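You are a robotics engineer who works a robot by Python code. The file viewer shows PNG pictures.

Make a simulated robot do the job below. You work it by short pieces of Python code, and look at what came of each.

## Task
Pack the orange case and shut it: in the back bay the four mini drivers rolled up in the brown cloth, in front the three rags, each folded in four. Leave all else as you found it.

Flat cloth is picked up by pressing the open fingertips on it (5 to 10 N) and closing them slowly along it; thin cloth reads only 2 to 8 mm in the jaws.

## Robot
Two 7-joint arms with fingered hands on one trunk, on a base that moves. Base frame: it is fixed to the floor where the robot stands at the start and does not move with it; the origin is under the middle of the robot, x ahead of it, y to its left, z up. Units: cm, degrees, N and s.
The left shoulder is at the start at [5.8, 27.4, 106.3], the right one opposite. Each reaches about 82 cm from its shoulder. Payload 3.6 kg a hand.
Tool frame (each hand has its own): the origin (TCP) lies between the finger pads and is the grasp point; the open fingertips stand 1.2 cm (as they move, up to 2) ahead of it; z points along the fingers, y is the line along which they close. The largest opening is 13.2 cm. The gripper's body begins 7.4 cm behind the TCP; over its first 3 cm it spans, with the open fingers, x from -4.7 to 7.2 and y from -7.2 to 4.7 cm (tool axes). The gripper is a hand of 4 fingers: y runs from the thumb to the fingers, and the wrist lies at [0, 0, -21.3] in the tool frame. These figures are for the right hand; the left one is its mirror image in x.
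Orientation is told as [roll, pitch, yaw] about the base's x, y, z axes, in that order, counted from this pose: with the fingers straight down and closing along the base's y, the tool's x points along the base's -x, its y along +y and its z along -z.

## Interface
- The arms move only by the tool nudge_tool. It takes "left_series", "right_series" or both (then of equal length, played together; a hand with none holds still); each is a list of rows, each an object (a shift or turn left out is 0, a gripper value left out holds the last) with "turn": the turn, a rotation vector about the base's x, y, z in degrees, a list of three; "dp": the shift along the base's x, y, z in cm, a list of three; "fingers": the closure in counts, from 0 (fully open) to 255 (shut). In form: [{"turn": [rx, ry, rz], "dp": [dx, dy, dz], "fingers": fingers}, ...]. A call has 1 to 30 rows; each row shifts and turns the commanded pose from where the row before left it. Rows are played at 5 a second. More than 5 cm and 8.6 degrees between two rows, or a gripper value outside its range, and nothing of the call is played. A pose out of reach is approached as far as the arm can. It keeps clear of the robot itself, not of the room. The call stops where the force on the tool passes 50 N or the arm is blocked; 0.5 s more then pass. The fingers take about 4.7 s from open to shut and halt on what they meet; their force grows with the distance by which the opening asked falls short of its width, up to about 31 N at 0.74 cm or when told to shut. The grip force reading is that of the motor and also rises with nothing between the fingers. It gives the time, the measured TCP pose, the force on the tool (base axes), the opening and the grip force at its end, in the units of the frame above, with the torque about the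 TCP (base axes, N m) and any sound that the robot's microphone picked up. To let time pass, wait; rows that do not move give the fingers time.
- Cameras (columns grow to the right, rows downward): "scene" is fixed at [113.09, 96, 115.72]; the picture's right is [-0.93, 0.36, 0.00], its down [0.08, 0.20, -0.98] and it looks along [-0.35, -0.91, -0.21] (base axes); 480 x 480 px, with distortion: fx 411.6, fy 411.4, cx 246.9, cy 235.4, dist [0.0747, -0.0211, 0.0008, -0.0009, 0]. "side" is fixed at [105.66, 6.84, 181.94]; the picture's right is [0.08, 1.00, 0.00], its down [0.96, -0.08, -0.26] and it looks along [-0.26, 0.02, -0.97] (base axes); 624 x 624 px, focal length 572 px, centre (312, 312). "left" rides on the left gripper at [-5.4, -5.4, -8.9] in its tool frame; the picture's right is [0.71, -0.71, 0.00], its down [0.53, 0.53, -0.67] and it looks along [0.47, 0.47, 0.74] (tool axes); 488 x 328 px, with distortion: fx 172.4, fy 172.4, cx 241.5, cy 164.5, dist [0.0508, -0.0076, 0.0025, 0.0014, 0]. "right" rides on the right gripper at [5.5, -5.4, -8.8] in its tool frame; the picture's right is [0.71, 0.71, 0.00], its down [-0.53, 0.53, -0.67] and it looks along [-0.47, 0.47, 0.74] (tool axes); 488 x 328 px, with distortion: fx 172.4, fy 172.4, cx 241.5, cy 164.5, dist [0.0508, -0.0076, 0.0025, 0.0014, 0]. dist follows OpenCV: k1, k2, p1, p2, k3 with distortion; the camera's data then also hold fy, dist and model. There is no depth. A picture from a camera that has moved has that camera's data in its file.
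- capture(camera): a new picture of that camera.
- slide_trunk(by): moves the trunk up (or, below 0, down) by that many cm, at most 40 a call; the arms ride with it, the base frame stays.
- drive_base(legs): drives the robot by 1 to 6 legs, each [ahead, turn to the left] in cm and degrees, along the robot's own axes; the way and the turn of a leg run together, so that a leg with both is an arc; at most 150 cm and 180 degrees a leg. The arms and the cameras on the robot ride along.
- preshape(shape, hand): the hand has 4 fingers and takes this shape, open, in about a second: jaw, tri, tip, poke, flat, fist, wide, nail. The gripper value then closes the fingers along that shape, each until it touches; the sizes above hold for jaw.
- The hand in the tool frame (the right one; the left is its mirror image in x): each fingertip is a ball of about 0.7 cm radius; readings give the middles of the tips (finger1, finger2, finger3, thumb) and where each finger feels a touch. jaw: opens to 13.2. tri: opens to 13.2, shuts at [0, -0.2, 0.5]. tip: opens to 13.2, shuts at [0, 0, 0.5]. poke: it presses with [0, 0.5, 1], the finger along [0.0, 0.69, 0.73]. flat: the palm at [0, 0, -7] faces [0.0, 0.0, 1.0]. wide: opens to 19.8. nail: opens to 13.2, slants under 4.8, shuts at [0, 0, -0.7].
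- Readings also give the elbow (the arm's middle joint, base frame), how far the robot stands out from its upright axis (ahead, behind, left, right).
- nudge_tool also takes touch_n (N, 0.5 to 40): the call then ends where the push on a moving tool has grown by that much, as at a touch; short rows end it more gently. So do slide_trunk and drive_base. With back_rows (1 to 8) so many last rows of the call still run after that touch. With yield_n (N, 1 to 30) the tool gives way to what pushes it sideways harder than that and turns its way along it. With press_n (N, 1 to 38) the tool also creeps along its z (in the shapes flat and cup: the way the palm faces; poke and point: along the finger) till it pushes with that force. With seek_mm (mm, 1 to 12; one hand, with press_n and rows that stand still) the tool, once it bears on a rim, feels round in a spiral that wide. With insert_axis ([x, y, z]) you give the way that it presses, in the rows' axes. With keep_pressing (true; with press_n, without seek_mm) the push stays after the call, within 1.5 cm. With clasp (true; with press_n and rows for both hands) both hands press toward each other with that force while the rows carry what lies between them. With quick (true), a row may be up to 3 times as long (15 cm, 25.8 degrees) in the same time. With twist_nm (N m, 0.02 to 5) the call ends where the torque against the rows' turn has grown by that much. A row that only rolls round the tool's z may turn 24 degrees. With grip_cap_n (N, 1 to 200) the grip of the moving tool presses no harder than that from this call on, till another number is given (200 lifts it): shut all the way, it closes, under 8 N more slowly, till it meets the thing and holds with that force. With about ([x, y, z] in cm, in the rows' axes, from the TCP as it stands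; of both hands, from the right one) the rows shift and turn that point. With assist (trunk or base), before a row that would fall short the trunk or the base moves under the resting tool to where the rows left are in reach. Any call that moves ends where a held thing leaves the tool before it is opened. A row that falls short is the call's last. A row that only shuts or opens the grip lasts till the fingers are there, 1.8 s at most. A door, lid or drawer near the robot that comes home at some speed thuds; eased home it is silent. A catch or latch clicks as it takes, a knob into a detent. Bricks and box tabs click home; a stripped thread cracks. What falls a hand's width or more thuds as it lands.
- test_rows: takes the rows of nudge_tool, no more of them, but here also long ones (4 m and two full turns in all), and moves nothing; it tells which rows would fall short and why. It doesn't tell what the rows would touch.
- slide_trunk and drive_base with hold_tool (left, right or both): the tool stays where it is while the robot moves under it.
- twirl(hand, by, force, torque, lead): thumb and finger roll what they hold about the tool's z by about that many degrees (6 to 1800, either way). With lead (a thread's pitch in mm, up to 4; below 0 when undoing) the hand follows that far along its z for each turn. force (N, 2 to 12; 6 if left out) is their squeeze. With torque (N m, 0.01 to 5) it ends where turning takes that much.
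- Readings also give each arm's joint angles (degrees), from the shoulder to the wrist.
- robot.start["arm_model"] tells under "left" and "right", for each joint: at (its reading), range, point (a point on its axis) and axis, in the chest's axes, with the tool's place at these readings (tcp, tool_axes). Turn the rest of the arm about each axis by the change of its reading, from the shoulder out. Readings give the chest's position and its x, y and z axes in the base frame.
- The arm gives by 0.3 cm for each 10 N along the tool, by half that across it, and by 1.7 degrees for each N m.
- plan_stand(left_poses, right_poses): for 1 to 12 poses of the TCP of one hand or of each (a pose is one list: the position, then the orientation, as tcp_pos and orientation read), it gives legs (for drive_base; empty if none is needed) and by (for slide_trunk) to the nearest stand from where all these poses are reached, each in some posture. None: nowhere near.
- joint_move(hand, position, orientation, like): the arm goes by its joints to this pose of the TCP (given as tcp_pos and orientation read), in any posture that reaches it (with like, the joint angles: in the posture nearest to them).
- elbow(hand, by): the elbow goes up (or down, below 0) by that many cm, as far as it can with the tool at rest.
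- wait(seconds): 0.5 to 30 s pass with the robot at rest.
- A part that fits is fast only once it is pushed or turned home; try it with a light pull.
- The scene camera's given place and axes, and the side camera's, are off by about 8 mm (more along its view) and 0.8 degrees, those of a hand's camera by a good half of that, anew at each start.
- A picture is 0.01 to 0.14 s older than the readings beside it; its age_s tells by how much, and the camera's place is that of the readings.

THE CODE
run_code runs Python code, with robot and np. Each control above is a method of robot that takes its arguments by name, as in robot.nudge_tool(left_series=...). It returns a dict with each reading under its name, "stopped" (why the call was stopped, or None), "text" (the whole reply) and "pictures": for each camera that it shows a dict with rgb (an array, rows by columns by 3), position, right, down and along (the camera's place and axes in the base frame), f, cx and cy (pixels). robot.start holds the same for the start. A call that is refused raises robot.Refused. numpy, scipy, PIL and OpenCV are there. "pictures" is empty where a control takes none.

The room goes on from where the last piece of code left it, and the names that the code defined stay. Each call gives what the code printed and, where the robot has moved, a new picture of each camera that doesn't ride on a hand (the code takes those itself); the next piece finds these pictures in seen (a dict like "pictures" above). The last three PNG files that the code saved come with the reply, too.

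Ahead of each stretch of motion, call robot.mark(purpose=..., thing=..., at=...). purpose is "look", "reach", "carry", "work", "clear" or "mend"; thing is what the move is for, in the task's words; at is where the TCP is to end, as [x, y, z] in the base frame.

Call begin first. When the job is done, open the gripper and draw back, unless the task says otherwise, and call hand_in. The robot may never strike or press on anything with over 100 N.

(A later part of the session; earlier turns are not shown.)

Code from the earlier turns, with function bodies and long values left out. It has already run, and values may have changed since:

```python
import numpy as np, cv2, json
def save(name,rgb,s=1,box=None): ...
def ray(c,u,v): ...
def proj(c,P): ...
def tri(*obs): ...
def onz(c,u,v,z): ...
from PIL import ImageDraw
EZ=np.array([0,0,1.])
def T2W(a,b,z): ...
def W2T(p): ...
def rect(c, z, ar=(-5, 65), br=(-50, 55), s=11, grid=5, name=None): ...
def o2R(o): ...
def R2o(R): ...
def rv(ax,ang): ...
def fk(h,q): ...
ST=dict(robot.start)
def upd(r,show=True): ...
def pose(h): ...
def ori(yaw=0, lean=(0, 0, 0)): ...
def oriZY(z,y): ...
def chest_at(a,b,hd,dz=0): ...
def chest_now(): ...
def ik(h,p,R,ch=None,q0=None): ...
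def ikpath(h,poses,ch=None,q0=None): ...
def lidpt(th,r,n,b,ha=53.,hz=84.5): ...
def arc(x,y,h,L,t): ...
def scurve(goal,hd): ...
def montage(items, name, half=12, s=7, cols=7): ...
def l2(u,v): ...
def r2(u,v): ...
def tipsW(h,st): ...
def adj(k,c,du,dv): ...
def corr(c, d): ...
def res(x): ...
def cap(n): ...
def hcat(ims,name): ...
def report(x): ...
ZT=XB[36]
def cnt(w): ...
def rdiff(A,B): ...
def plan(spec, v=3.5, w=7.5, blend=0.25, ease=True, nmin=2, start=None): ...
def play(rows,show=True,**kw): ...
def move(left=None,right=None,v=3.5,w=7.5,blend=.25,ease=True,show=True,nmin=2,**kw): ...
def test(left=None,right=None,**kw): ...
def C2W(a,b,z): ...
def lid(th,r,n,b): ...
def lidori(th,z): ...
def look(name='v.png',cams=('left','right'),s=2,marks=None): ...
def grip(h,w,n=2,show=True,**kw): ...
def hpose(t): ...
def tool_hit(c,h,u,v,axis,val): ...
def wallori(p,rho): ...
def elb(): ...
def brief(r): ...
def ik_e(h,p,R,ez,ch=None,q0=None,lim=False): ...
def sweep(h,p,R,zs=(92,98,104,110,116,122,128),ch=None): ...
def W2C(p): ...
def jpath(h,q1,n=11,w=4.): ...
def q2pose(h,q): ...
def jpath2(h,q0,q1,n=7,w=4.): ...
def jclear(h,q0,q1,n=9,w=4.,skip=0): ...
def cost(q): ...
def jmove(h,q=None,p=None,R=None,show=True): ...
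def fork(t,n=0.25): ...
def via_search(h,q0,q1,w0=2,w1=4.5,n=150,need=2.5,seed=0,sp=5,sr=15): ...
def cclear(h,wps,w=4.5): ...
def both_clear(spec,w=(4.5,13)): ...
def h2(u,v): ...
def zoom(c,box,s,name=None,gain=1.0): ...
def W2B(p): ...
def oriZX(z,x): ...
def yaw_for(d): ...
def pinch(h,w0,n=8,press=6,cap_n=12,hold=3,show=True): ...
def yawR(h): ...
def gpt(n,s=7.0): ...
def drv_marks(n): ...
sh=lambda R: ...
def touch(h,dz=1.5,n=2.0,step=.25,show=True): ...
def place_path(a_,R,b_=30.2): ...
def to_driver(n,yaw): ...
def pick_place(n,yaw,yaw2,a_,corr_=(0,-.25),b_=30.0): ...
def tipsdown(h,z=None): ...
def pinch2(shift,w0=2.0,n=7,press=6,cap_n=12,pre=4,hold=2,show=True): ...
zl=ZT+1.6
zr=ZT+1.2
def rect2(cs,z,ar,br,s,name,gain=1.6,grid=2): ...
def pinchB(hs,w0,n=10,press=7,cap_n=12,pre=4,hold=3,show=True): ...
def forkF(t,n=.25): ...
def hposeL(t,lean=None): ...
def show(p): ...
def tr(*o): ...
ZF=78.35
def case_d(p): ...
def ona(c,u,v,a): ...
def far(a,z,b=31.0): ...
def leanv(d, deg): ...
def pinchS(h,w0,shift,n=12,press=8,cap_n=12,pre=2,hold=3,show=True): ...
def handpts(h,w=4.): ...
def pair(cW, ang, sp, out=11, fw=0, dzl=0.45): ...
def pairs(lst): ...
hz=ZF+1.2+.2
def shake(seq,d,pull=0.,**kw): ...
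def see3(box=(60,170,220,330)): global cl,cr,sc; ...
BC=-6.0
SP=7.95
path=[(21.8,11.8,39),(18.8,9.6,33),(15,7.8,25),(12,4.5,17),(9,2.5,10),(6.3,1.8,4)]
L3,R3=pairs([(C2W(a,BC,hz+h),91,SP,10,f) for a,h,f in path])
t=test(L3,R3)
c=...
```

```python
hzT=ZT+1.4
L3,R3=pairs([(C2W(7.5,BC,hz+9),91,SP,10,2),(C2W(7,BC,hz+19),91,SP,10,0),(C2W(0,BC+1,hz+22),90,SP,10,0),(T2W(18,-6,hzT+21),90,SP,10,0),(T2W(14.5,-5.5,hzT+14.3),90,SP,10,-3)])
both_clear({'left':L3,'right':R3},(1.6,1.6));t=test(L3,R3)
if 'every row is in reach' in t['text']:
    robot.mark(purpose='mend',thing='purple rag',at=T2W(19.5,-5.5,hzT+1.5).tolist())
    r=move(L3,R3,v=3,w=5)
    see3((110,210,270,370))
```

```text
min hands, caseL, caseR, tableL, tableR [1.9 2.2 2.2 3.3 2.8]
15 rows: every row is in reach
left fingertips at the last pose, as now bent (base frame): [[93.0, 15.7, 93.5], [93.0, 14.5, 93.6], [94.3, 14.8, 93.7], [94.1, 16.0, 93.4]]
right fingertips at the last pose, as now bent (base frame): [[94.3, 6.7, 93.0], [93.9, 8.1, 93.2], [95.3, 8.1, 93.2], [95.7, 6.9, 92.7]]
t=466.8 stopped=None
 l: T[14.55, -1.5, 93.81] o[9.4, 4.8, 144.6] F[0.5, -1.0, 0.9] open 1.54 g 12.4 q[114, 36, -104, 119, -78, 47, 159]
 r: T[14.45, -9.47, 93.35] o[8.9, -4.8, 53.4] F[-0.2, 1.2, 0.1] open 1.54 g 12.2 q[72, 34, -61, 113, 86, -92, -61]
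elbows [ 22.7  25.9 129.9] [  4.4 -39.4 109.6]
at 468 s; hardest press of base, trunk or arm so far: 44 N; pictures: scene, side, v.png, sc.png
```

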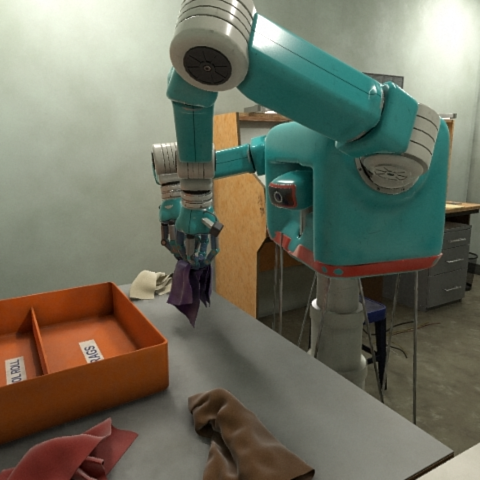

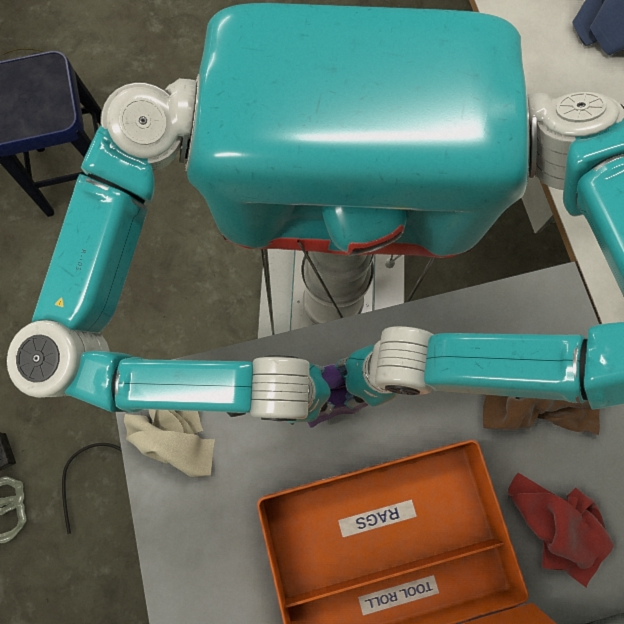

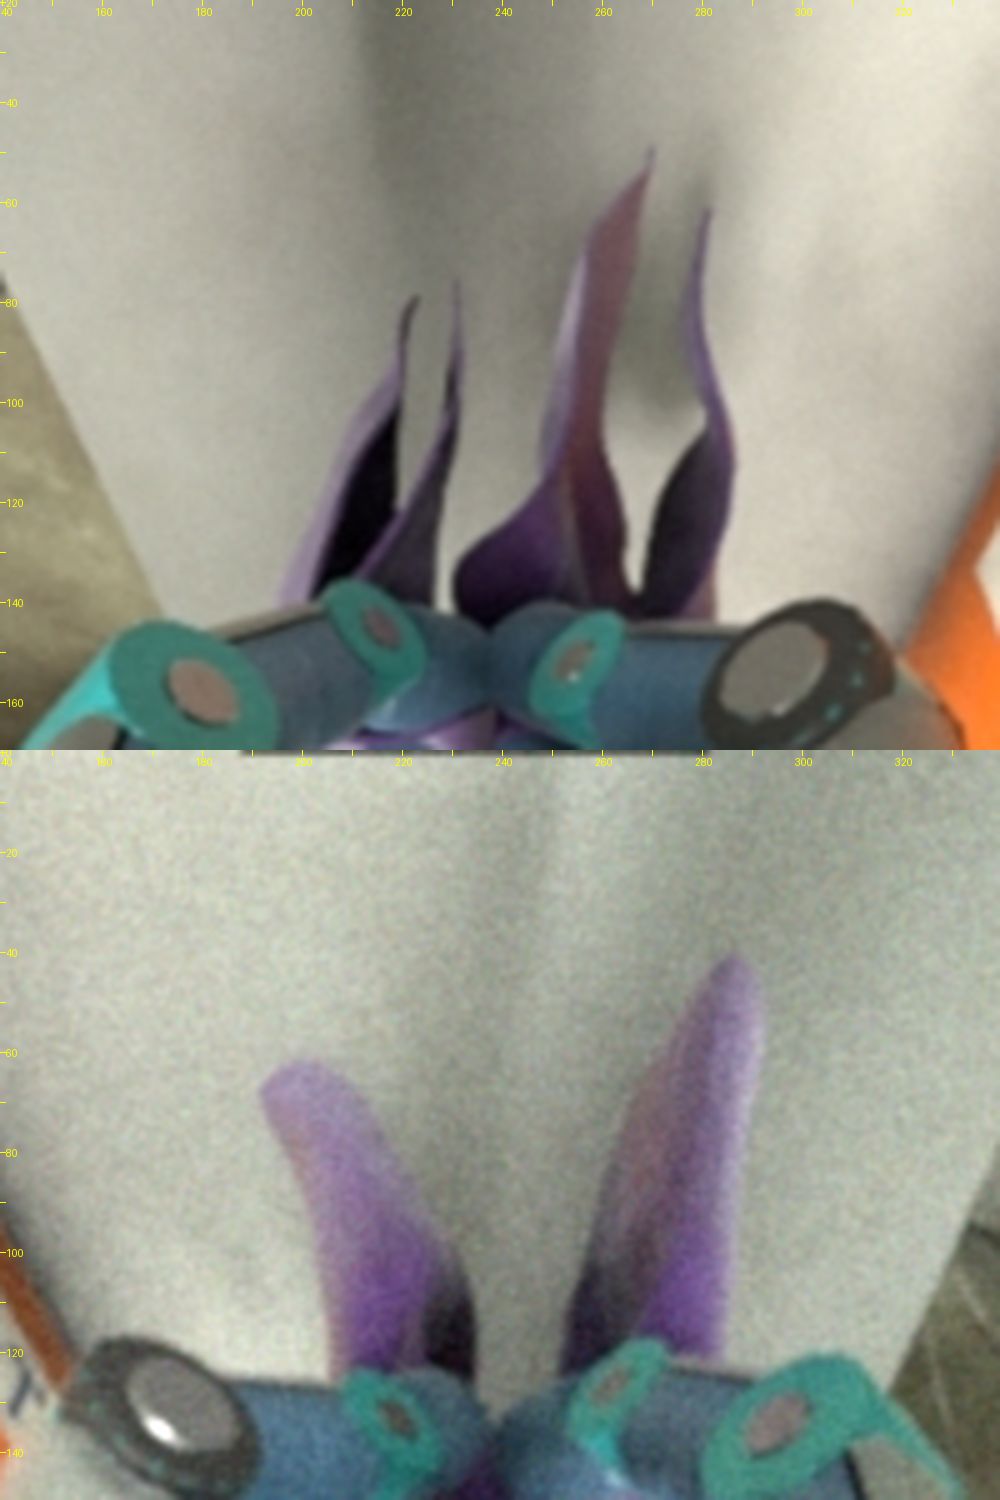

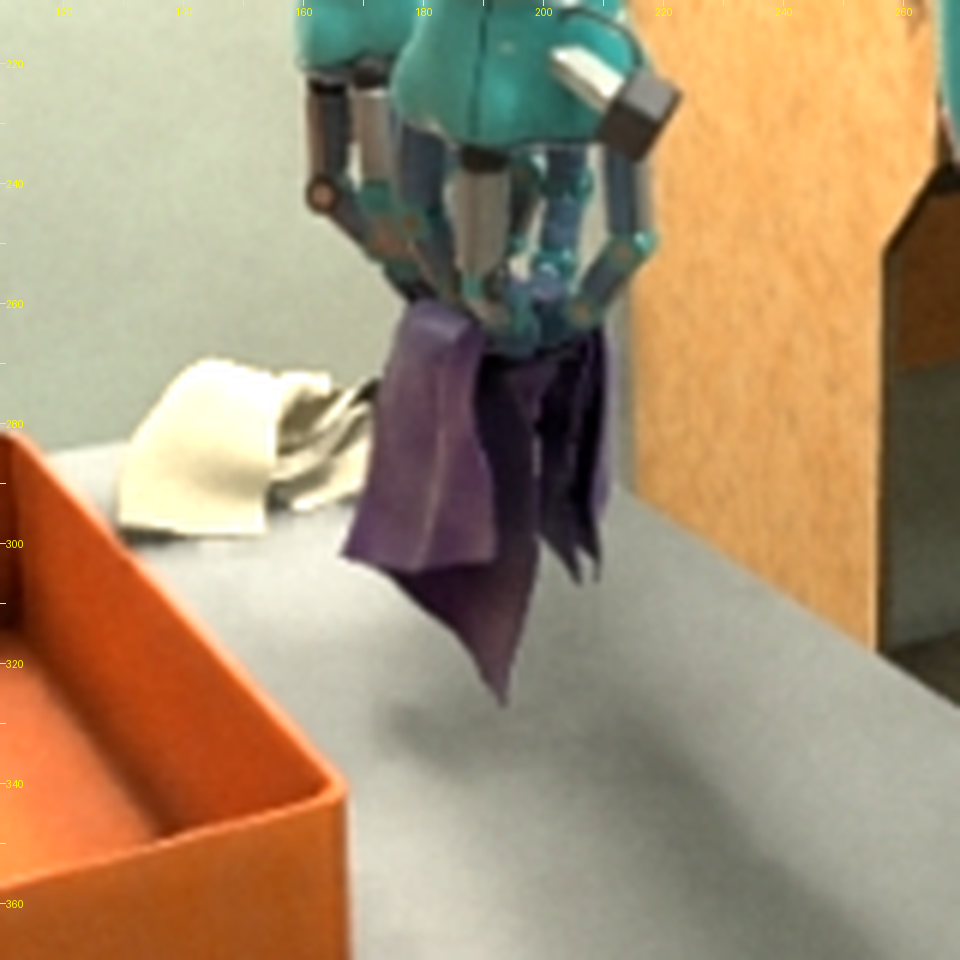

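```python
path=[(12.6,11.8,-3),(12.2,9.2,-3),(15,8.3,-3),(18,5.8,-2),(20,3,0),(20.8,1.5,0)]
L3,R3=pairs([(T2W(a,-5.5,hzT+h),90,SP,10,f) for a,h,f in path])
both_clear({'left':L3,'right':R3},(1.6,1.6));t=test(L3,R3)
if 'every row is in reach' in t['text']:
    r=move(L3,R3,v=1.6,w=5)
    c=look('v.png',('left','right'),2)
    sc=cap('scene');zoom(sc,(110,250,270,380),6,'sc.png',1.6)
```

```text
min hands, caseL, caseR, tableL, tableR [1.9 2.8 2.8 1.7 1.3]
8 rows: every row is in reach
left fingertips at the last pose, as now bent (base frame): [[99.2, 16.7, 80.7], [99.2, 15.5, 80.8], [100.5, 15.7, 80.9], [100.3, 17.0, 80.7]]
right fingertips at the last pose, as now bent (base frame): [[100.6, 7.7, 80.2], [100.2, 9.1, 80.3], [101.6, 9.1, 80.4], [102.0, 7.9, 79.9]]
t=471.2 stopped=None
 l: T[20.73, -1.5, 81.0] o[7.2, 7.0, 144.2] F[0.4, -0.8, 1.1] open 1.54 g 12.2 q[100, 28, -115, 104, -93, 38, 156]
 r: T[20.79, -9.47, 80.43] o[7.6, -6.7, 53.8] F[-0.2, 0.9, 0.5] open 1.54 g 12.1 q[64, 27, -70, 93, 73, -80, -77]
elbows [ 24.7  23.5 121.3] [  3.9 -36.5 103.7]
at 471 s; hardest press of base, trunk or arm so far: 44 N; pictures: scene, side, v.png, sc.png
```

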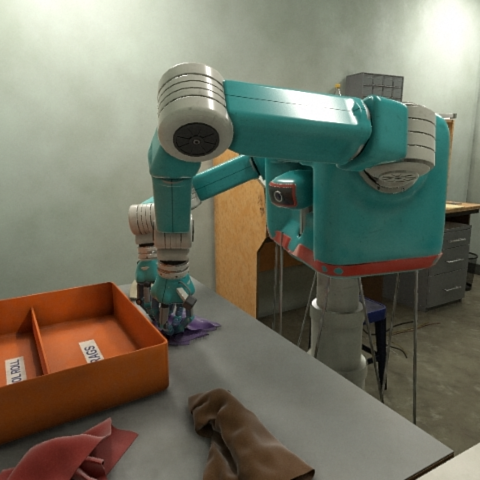

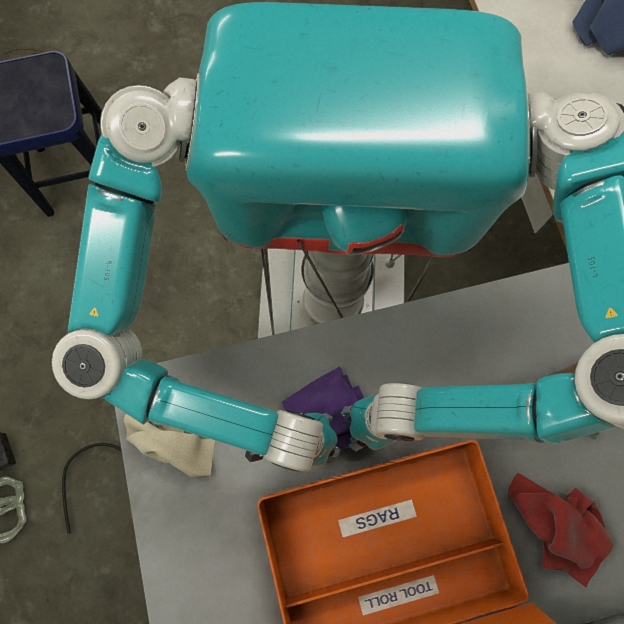

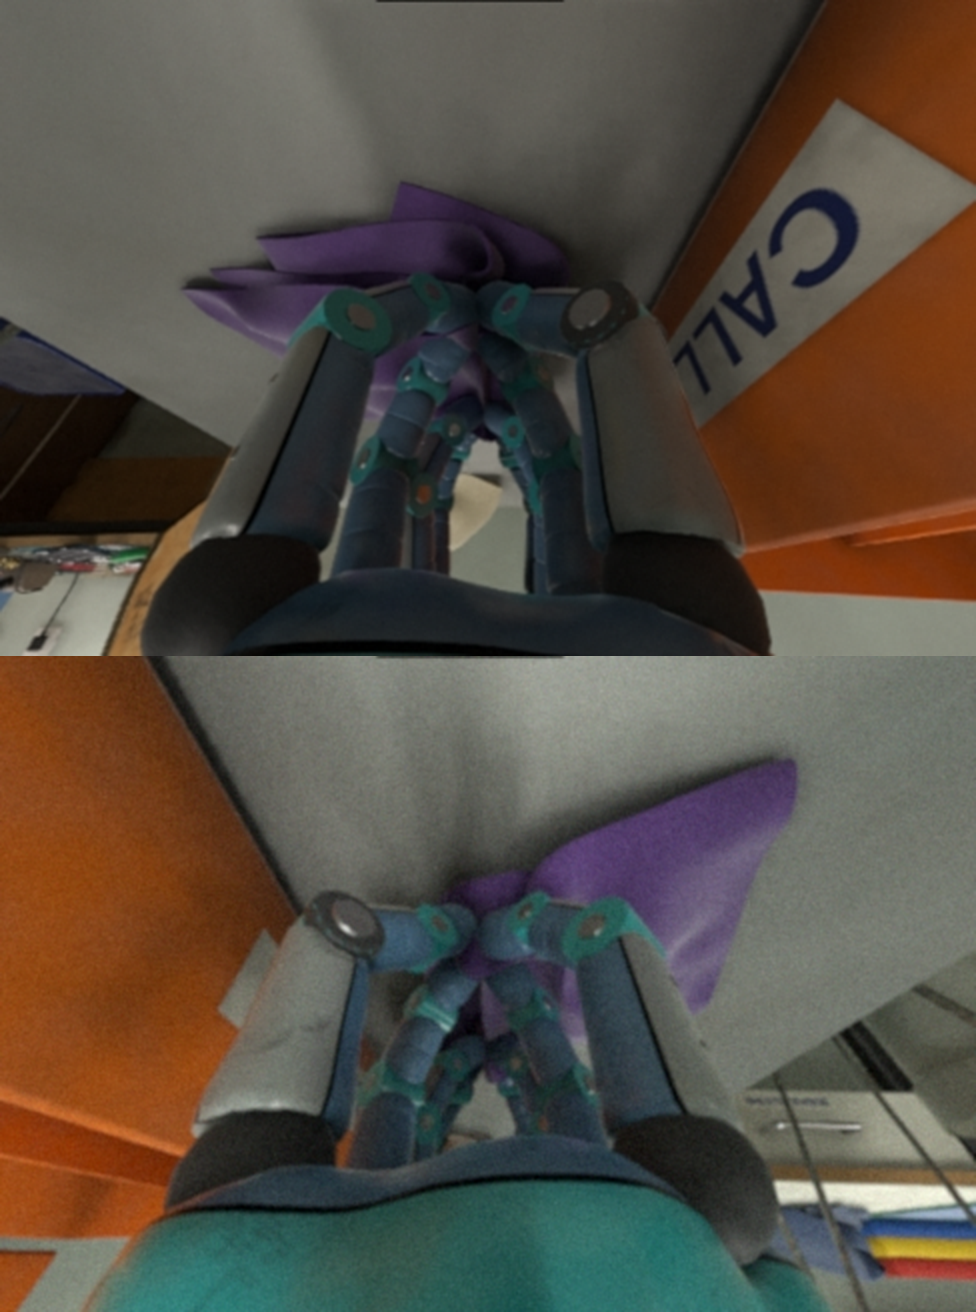

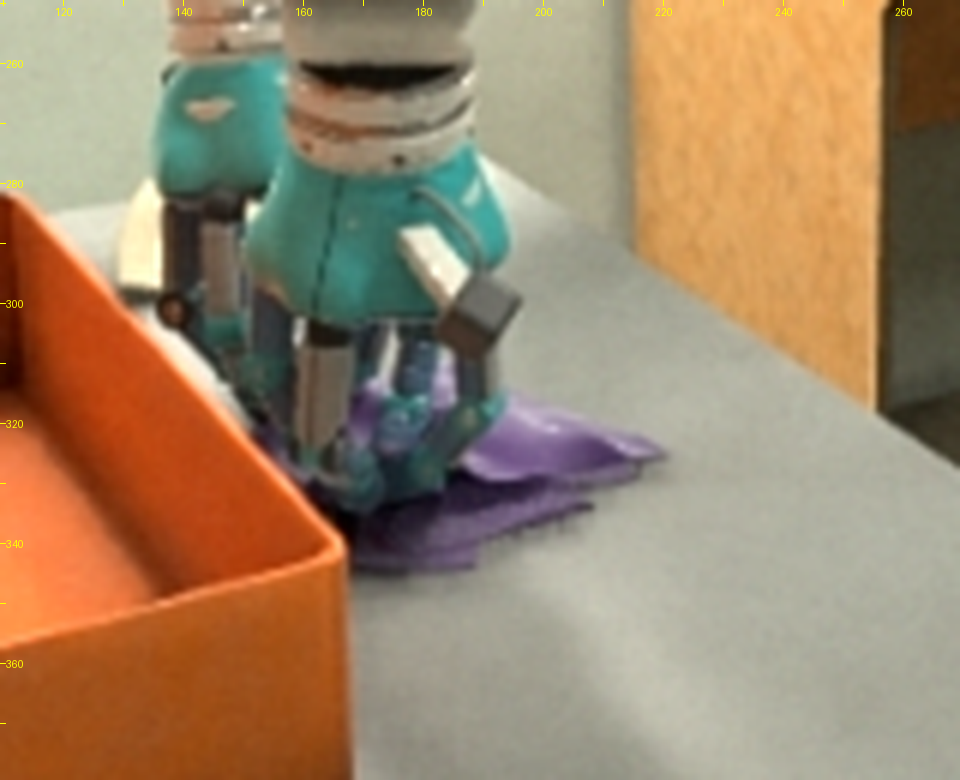

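```python
robot.mark(purpose='clear',thing='purple rag',at=(pose('left')[0]+4*EZ).tolist())
r=grip(('left','right'),3.4,n=3,show=False)
# rise and come back toward the end corners
Lh=[(T2W(20.7,-1.2,zl+5),ori(135,leanv((0,1),9)),3.4),(T2W(15.5,0.0,zl+6),ori(133,leanv((0,1),5)),3.4)]
Rh=[(T2W(20.8,-9.8,zr+5),ori(45,leanv((0,-1),9)),3.4),(T2W(15.5,-11.5,zr+6),ori(43,leanv((0,-1),5)),3.4)]
both_clear({'left':Lh,'right':Rh},(3.4,3.4));t=test(Lh,Rh)
robot.mark(purpose='reach',thing='purple rag',at=T2W(11.5,-2.5,zl).tolist())
r=move(Lh,Rh,v=2.2)
c=look('v.png',('left','right'),2)
rect2([c['left']],ZT+0.9,(5,26),(-17,5),42,'v2.png',1.8)
rect2([c['right']],ZT+0.5,(5,26),(-17,5),42,'s.png',1.8)
```

```text
min hands, caseL, caseR, tableL, tableR [1.7 2.6 2.8 2.3 1.9]
5 rows: every row is in reach
left fingertips at the last pose, as now bent (base frame): [[92.4, 18.4, 84.7], [92.8, 15.0, 85.0], [96.2, 15.4, 85.0], [95.7, 18.8, 84.8]]
right fingertips at the last pose, as now bent (base frame): [[94.7, 3.8, 84.4], [94.3, 7.0, 84.7], [97.6, 7.5, 84.7], [98.0, 4.2, 84.4]]
t=474.5 stopped=None
 l: T[15.47, -0.04, 85.5] o[3.4, 3.8, 142.6] F[0.3, 0.2, 0.6] open 3.33 g 0.1 q[109, 27, -114, 116, -90, 43, 165]
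 r: T[15.49, -11.5, 85.08] o[3.8, -3.9, 52.1] F[0.1, 0.1, 0.3] open 3.5 g 0.0 q[66, 34, -69, 111, 73, -88, -63]
elbows [ 23.3  22.  126.1] [  3.  -39.7 106. ]
at 474 s; hardest press of base, trunk or arm so far: 44 N; pictures: scene, side, v.png, v2.png, s.png
```

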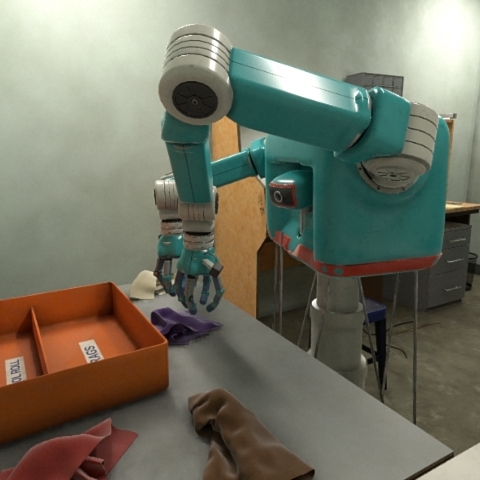

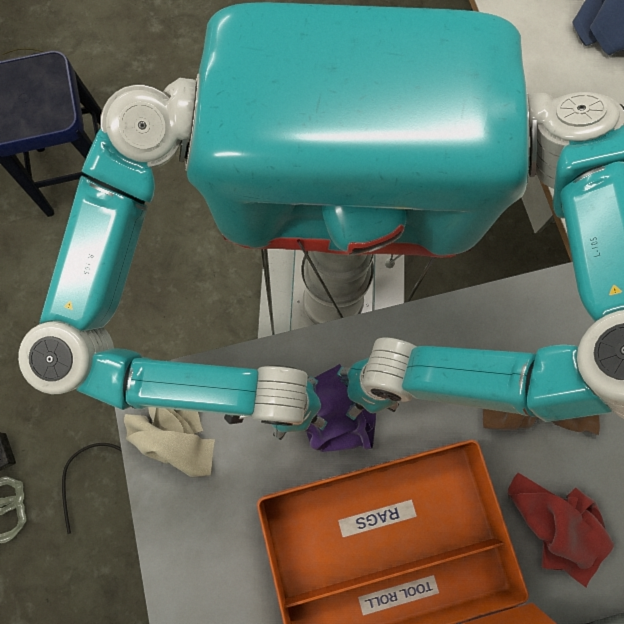

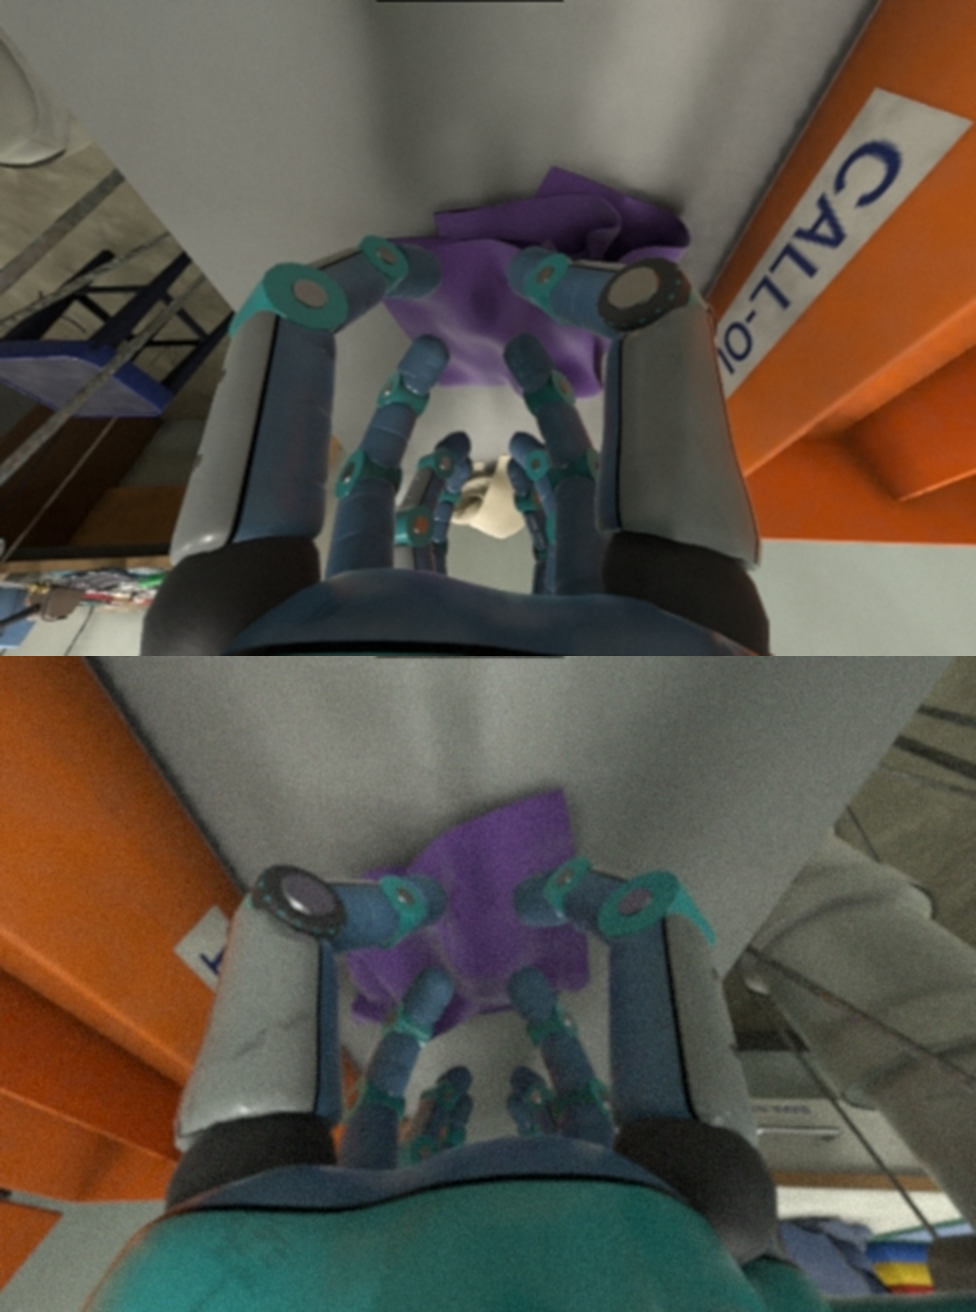

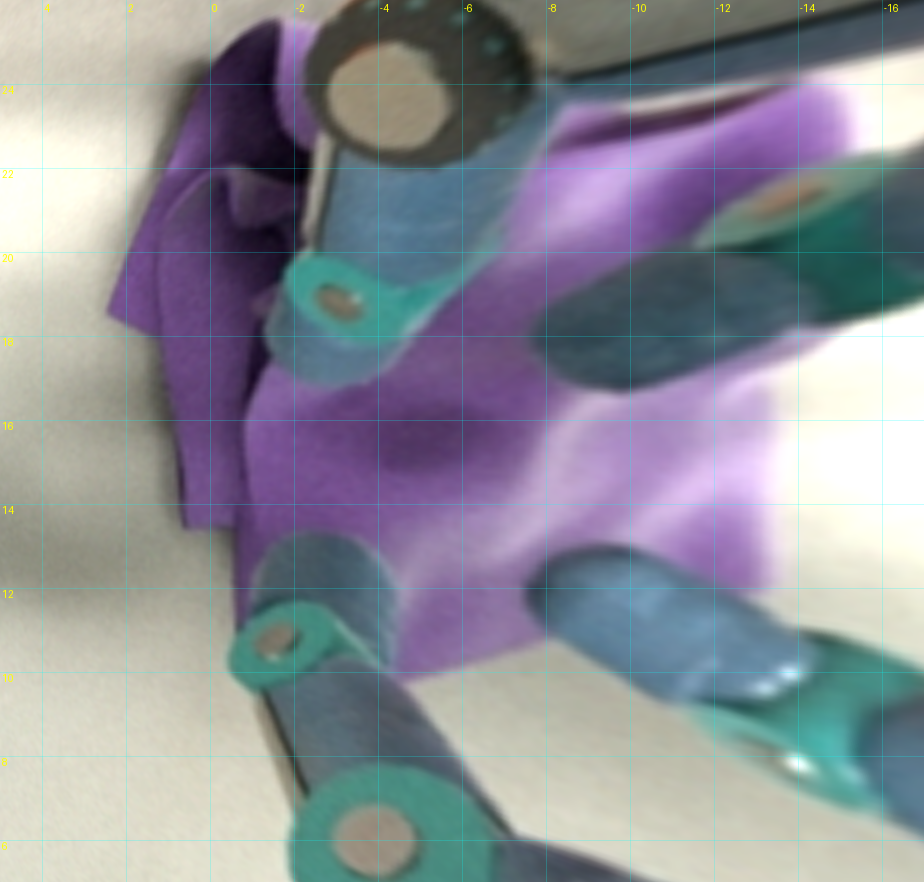

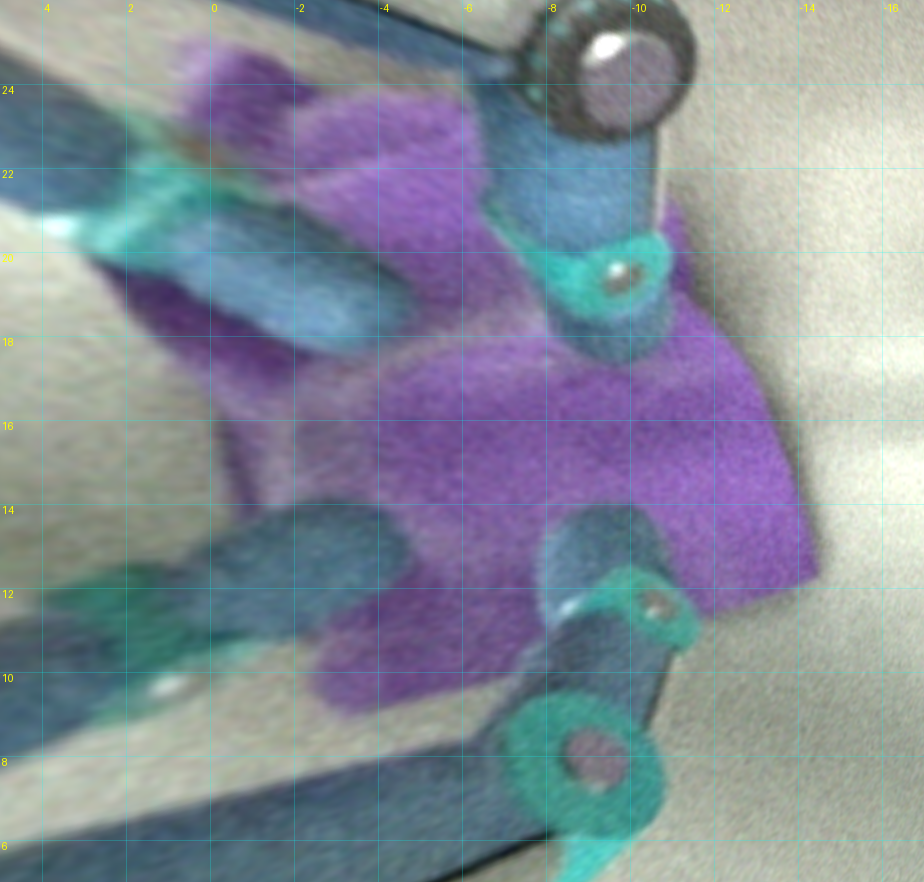

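```python
s=cap('side');sc=cap('scene')
rect2([s],ZT+0.3,(5,26),(-17,5),42,'s.png',1.6)
zoom(sc,(140,295,230,355),11,'sc.png',1.8)
zoom(c['left'],(175,90,260,170),11,'v.png',2.2)
```

```text
at 474 s; hardest press of base, trunk or arm so far: 44 N; pictures: s.png, sc.png, v.png
```

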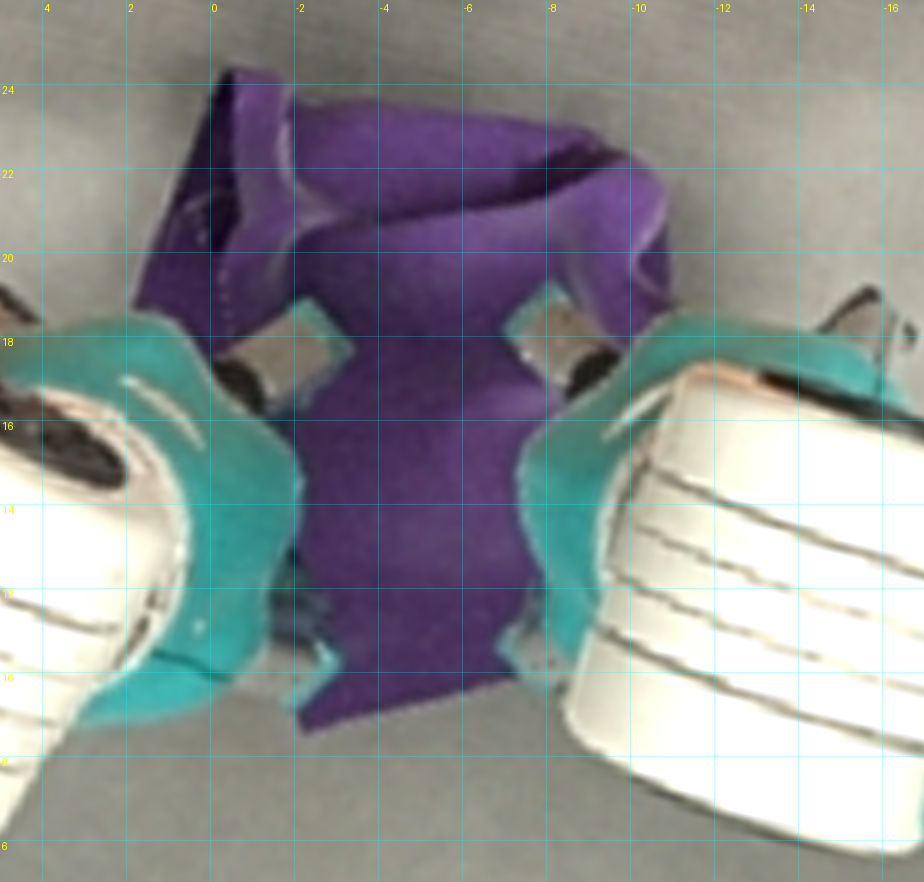

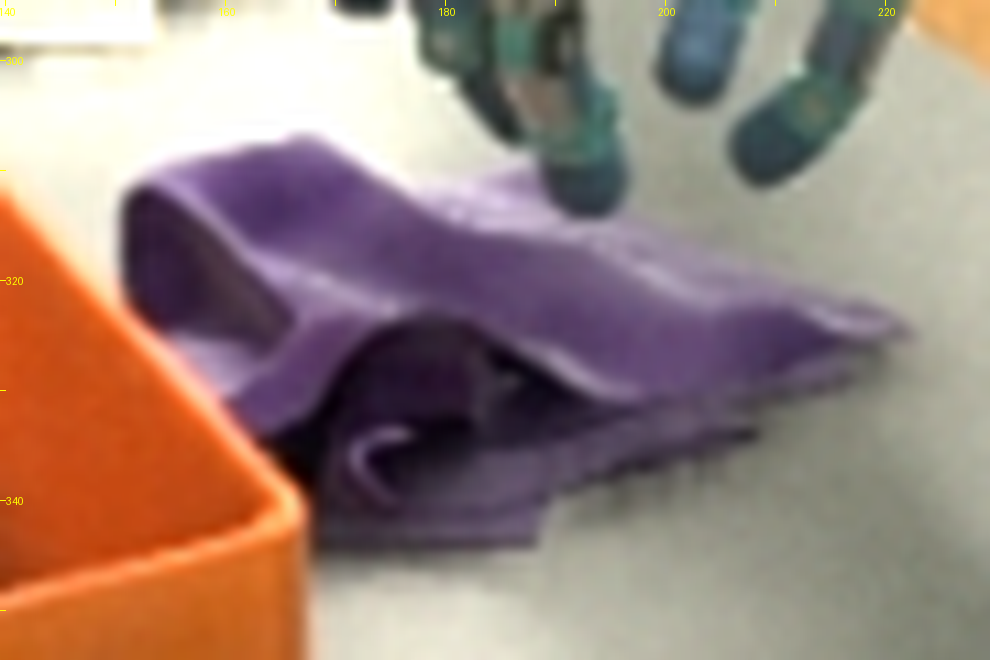

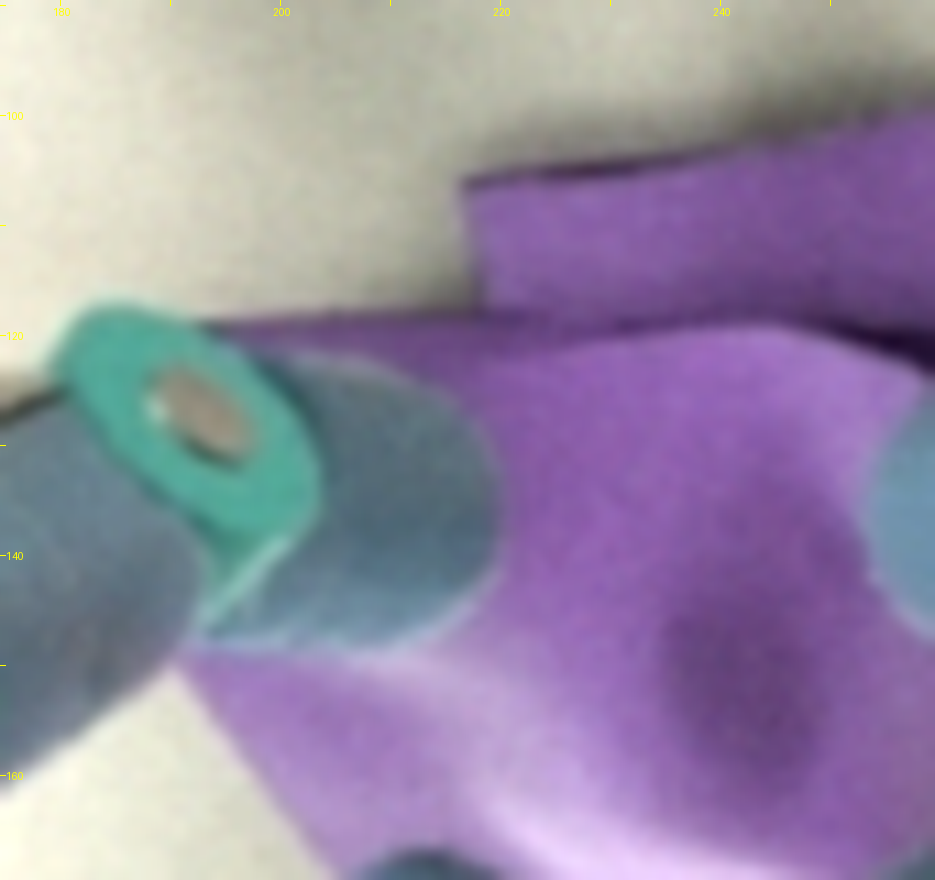

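```python
Lh=[(T2W(11.2,0.3,zl+4.5),ori(57,leanv((0,1),5)),3.4)]
Rh=[(T2W(13.1,-12.2,zr+2.0),ori(58),3.6)]
both_clear({'left':Lh,'right':Rh},(3.4,3.6));t=test(Lh,Rh)
robot.mark(purpose='reach',thing='purple rag',at=T2W(13.1,-12.2,zr).tolist())
r=move(Lh,Rh,v=2.2,w=8.4)
def tipmarks(h,z): return [np.r_[p[:2],z] for p in tipsW(h,ST)]
def hov(h,z,half=7,name='v2.png',s=60):
    cc=cap(h);p=W2T(pose(h)[0]);ar=(p[0]-half,p[0]+half);br=(p[1]-half,p[1]+half)
    c2=dict(cc);c2['rgb']=np.clip(cc['rgb'].astype(float)*1.8,0,255).astype(np.uint8)
    I=rect(c2,z,ar,br,s,2);d=ImageDraw.Draw(I)
    for q in tipsW(h,ST):
        q=W2T(q);x,y=(br[1]-q[1])*s,(ar[1]-q[0])*s;d.ellipse([x-8,y-8,x+8,y+8],outline=(0,255,0),width=3)
    I.save(name);return cc
cr=hov('right',ZT+0.4,name='v.png');cl=hov('left',ZT+0.9,name='v2.png')
```

```text
min hands, caseL, caseR, tableL, tableR [3.8 8.2 8.4 4.7 2. ]
13 rows: every row is in reach
left fingertips at the last pose, as now bent (base frame): [[91.0, 18.7, 83.2], [87.8, 17.5, 83.2], [89.1, 14.5, 83.5], [92.2, 15.6, 83.6]]
right fingertips at the last pose, as now bent (base frame): [[92.9, 2.3, 80.5], [91.7, 5.4, 80.5], [94.8, 6.7, 80.5], [96.1, 3.6, 80.5]]
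t=477.1 stopped=None
 l: T[11.2, 0.35, 83.89] o[-2.8, 4.0, 65.8] F[0.4, 0.0, 1.1] open 3.33 g 0.1 q[111, 21, -116, 120, -98, 40, 103]
 r: T[13.13, -12.2, 81.1] o[-0.1, 0.0, 67.1] F[0.1, 0.1, 0.1] open 3.66 g 0.1 q[65, 33, -76, 112, 68, -87, -73]
elbows [ 22.   18.9 126.2] [  2.9 -39.1 105. ]
at 477 s; hardest press of base, trunk or arm so far: 44 N; pictures: scene, side, v.png, v2.png
```

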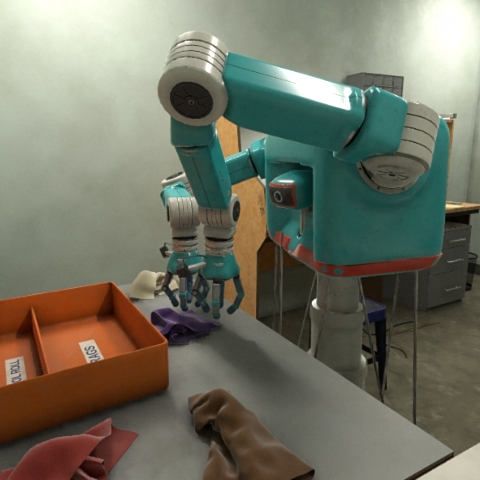

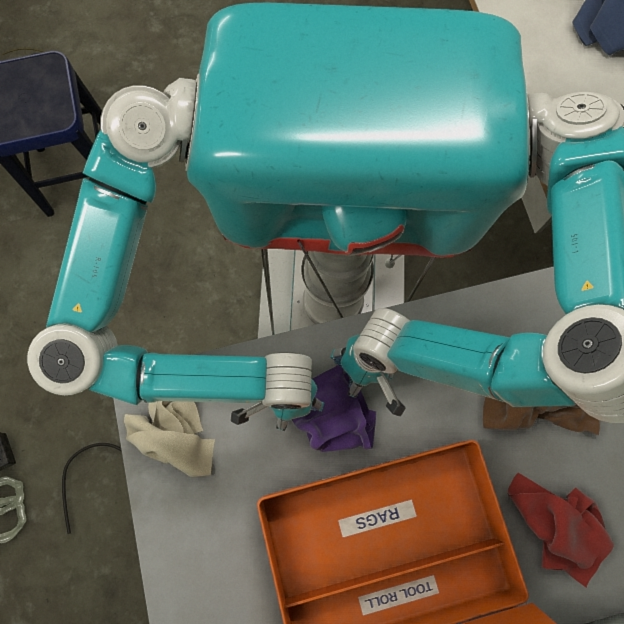

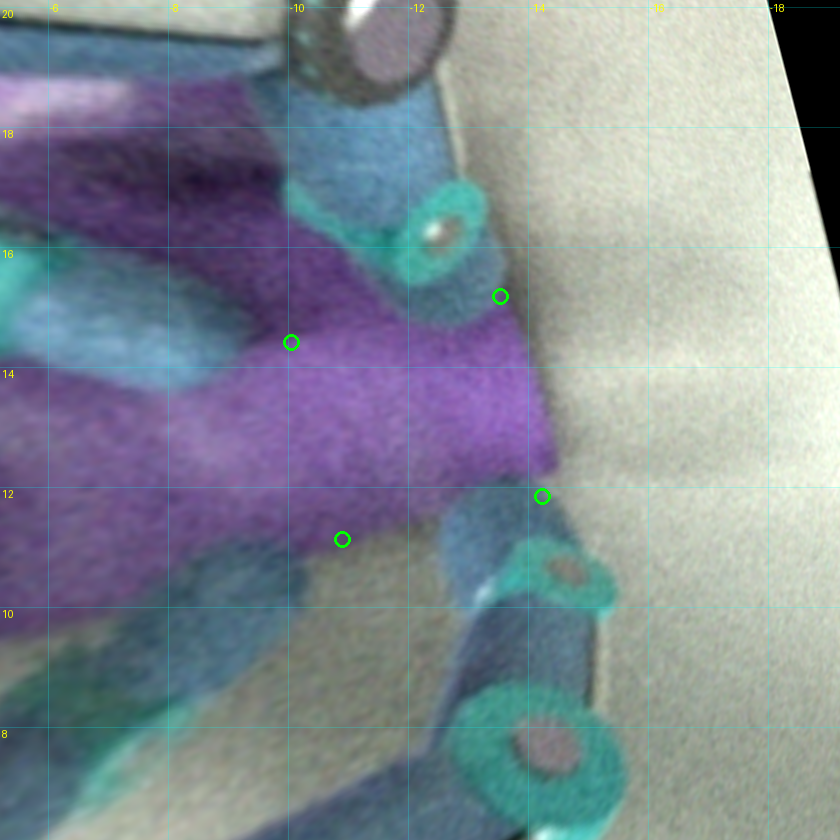

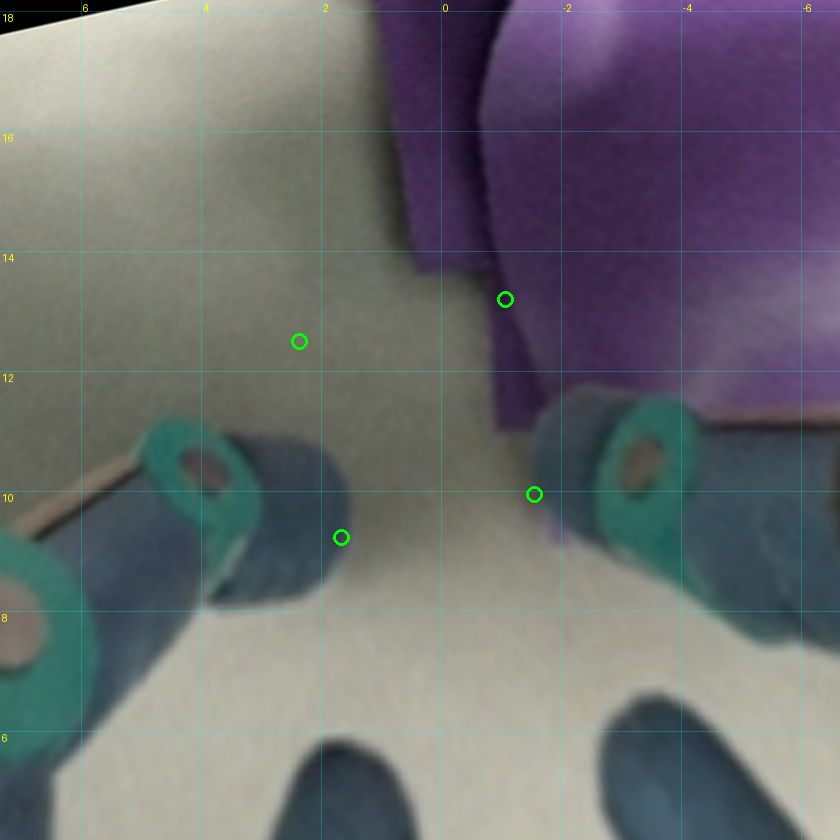

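```python
r=touch('right',2.5,2,show=False);print(W2T(pose('right')[0]).round(2),r['stopped'])
r=pinchS('right',3.6,(0.1,0.4),n=11)
c=look('v.png',('left','right'),2)
cl=hov('left',ZT+0.9,name='v2.png')
```

```text
[ 13.09 -12.15  79.2 ] stopped in row 10 (right hand): the force on the tool changed by as much as was asked; the commanded pose now lies on the row's line, as far along as the tool got
t=484.2 stopped=None
 l: T[11.17, 0.34, 83.91] o[-2.8, 4.1, 66.0] F[0.4, 0.1, 1.1] open 3.33 g 0.0 q[111, 21, -116, 120, -98, 40, 103]
 r: T[13.2, -11.81, 78.74] o[-0.3, 0.0, 67.0] F[0.1, -1.1, 6.1] open 1.79 g 12.4 q[63, 31, -78, 110, 65, -85, -74]
  left_mean force: [0.44, 0.1, 1.03]
  right_mean force: [-0.12, -1.47, 7.96]
elbows [ 22.1  18.9 126.2] [  2.7 -38.5 103.7]
at 484 s; hardest press of base, trunk or arm so far: 44 N; pictures: scene, side, v.png, v2.png
```

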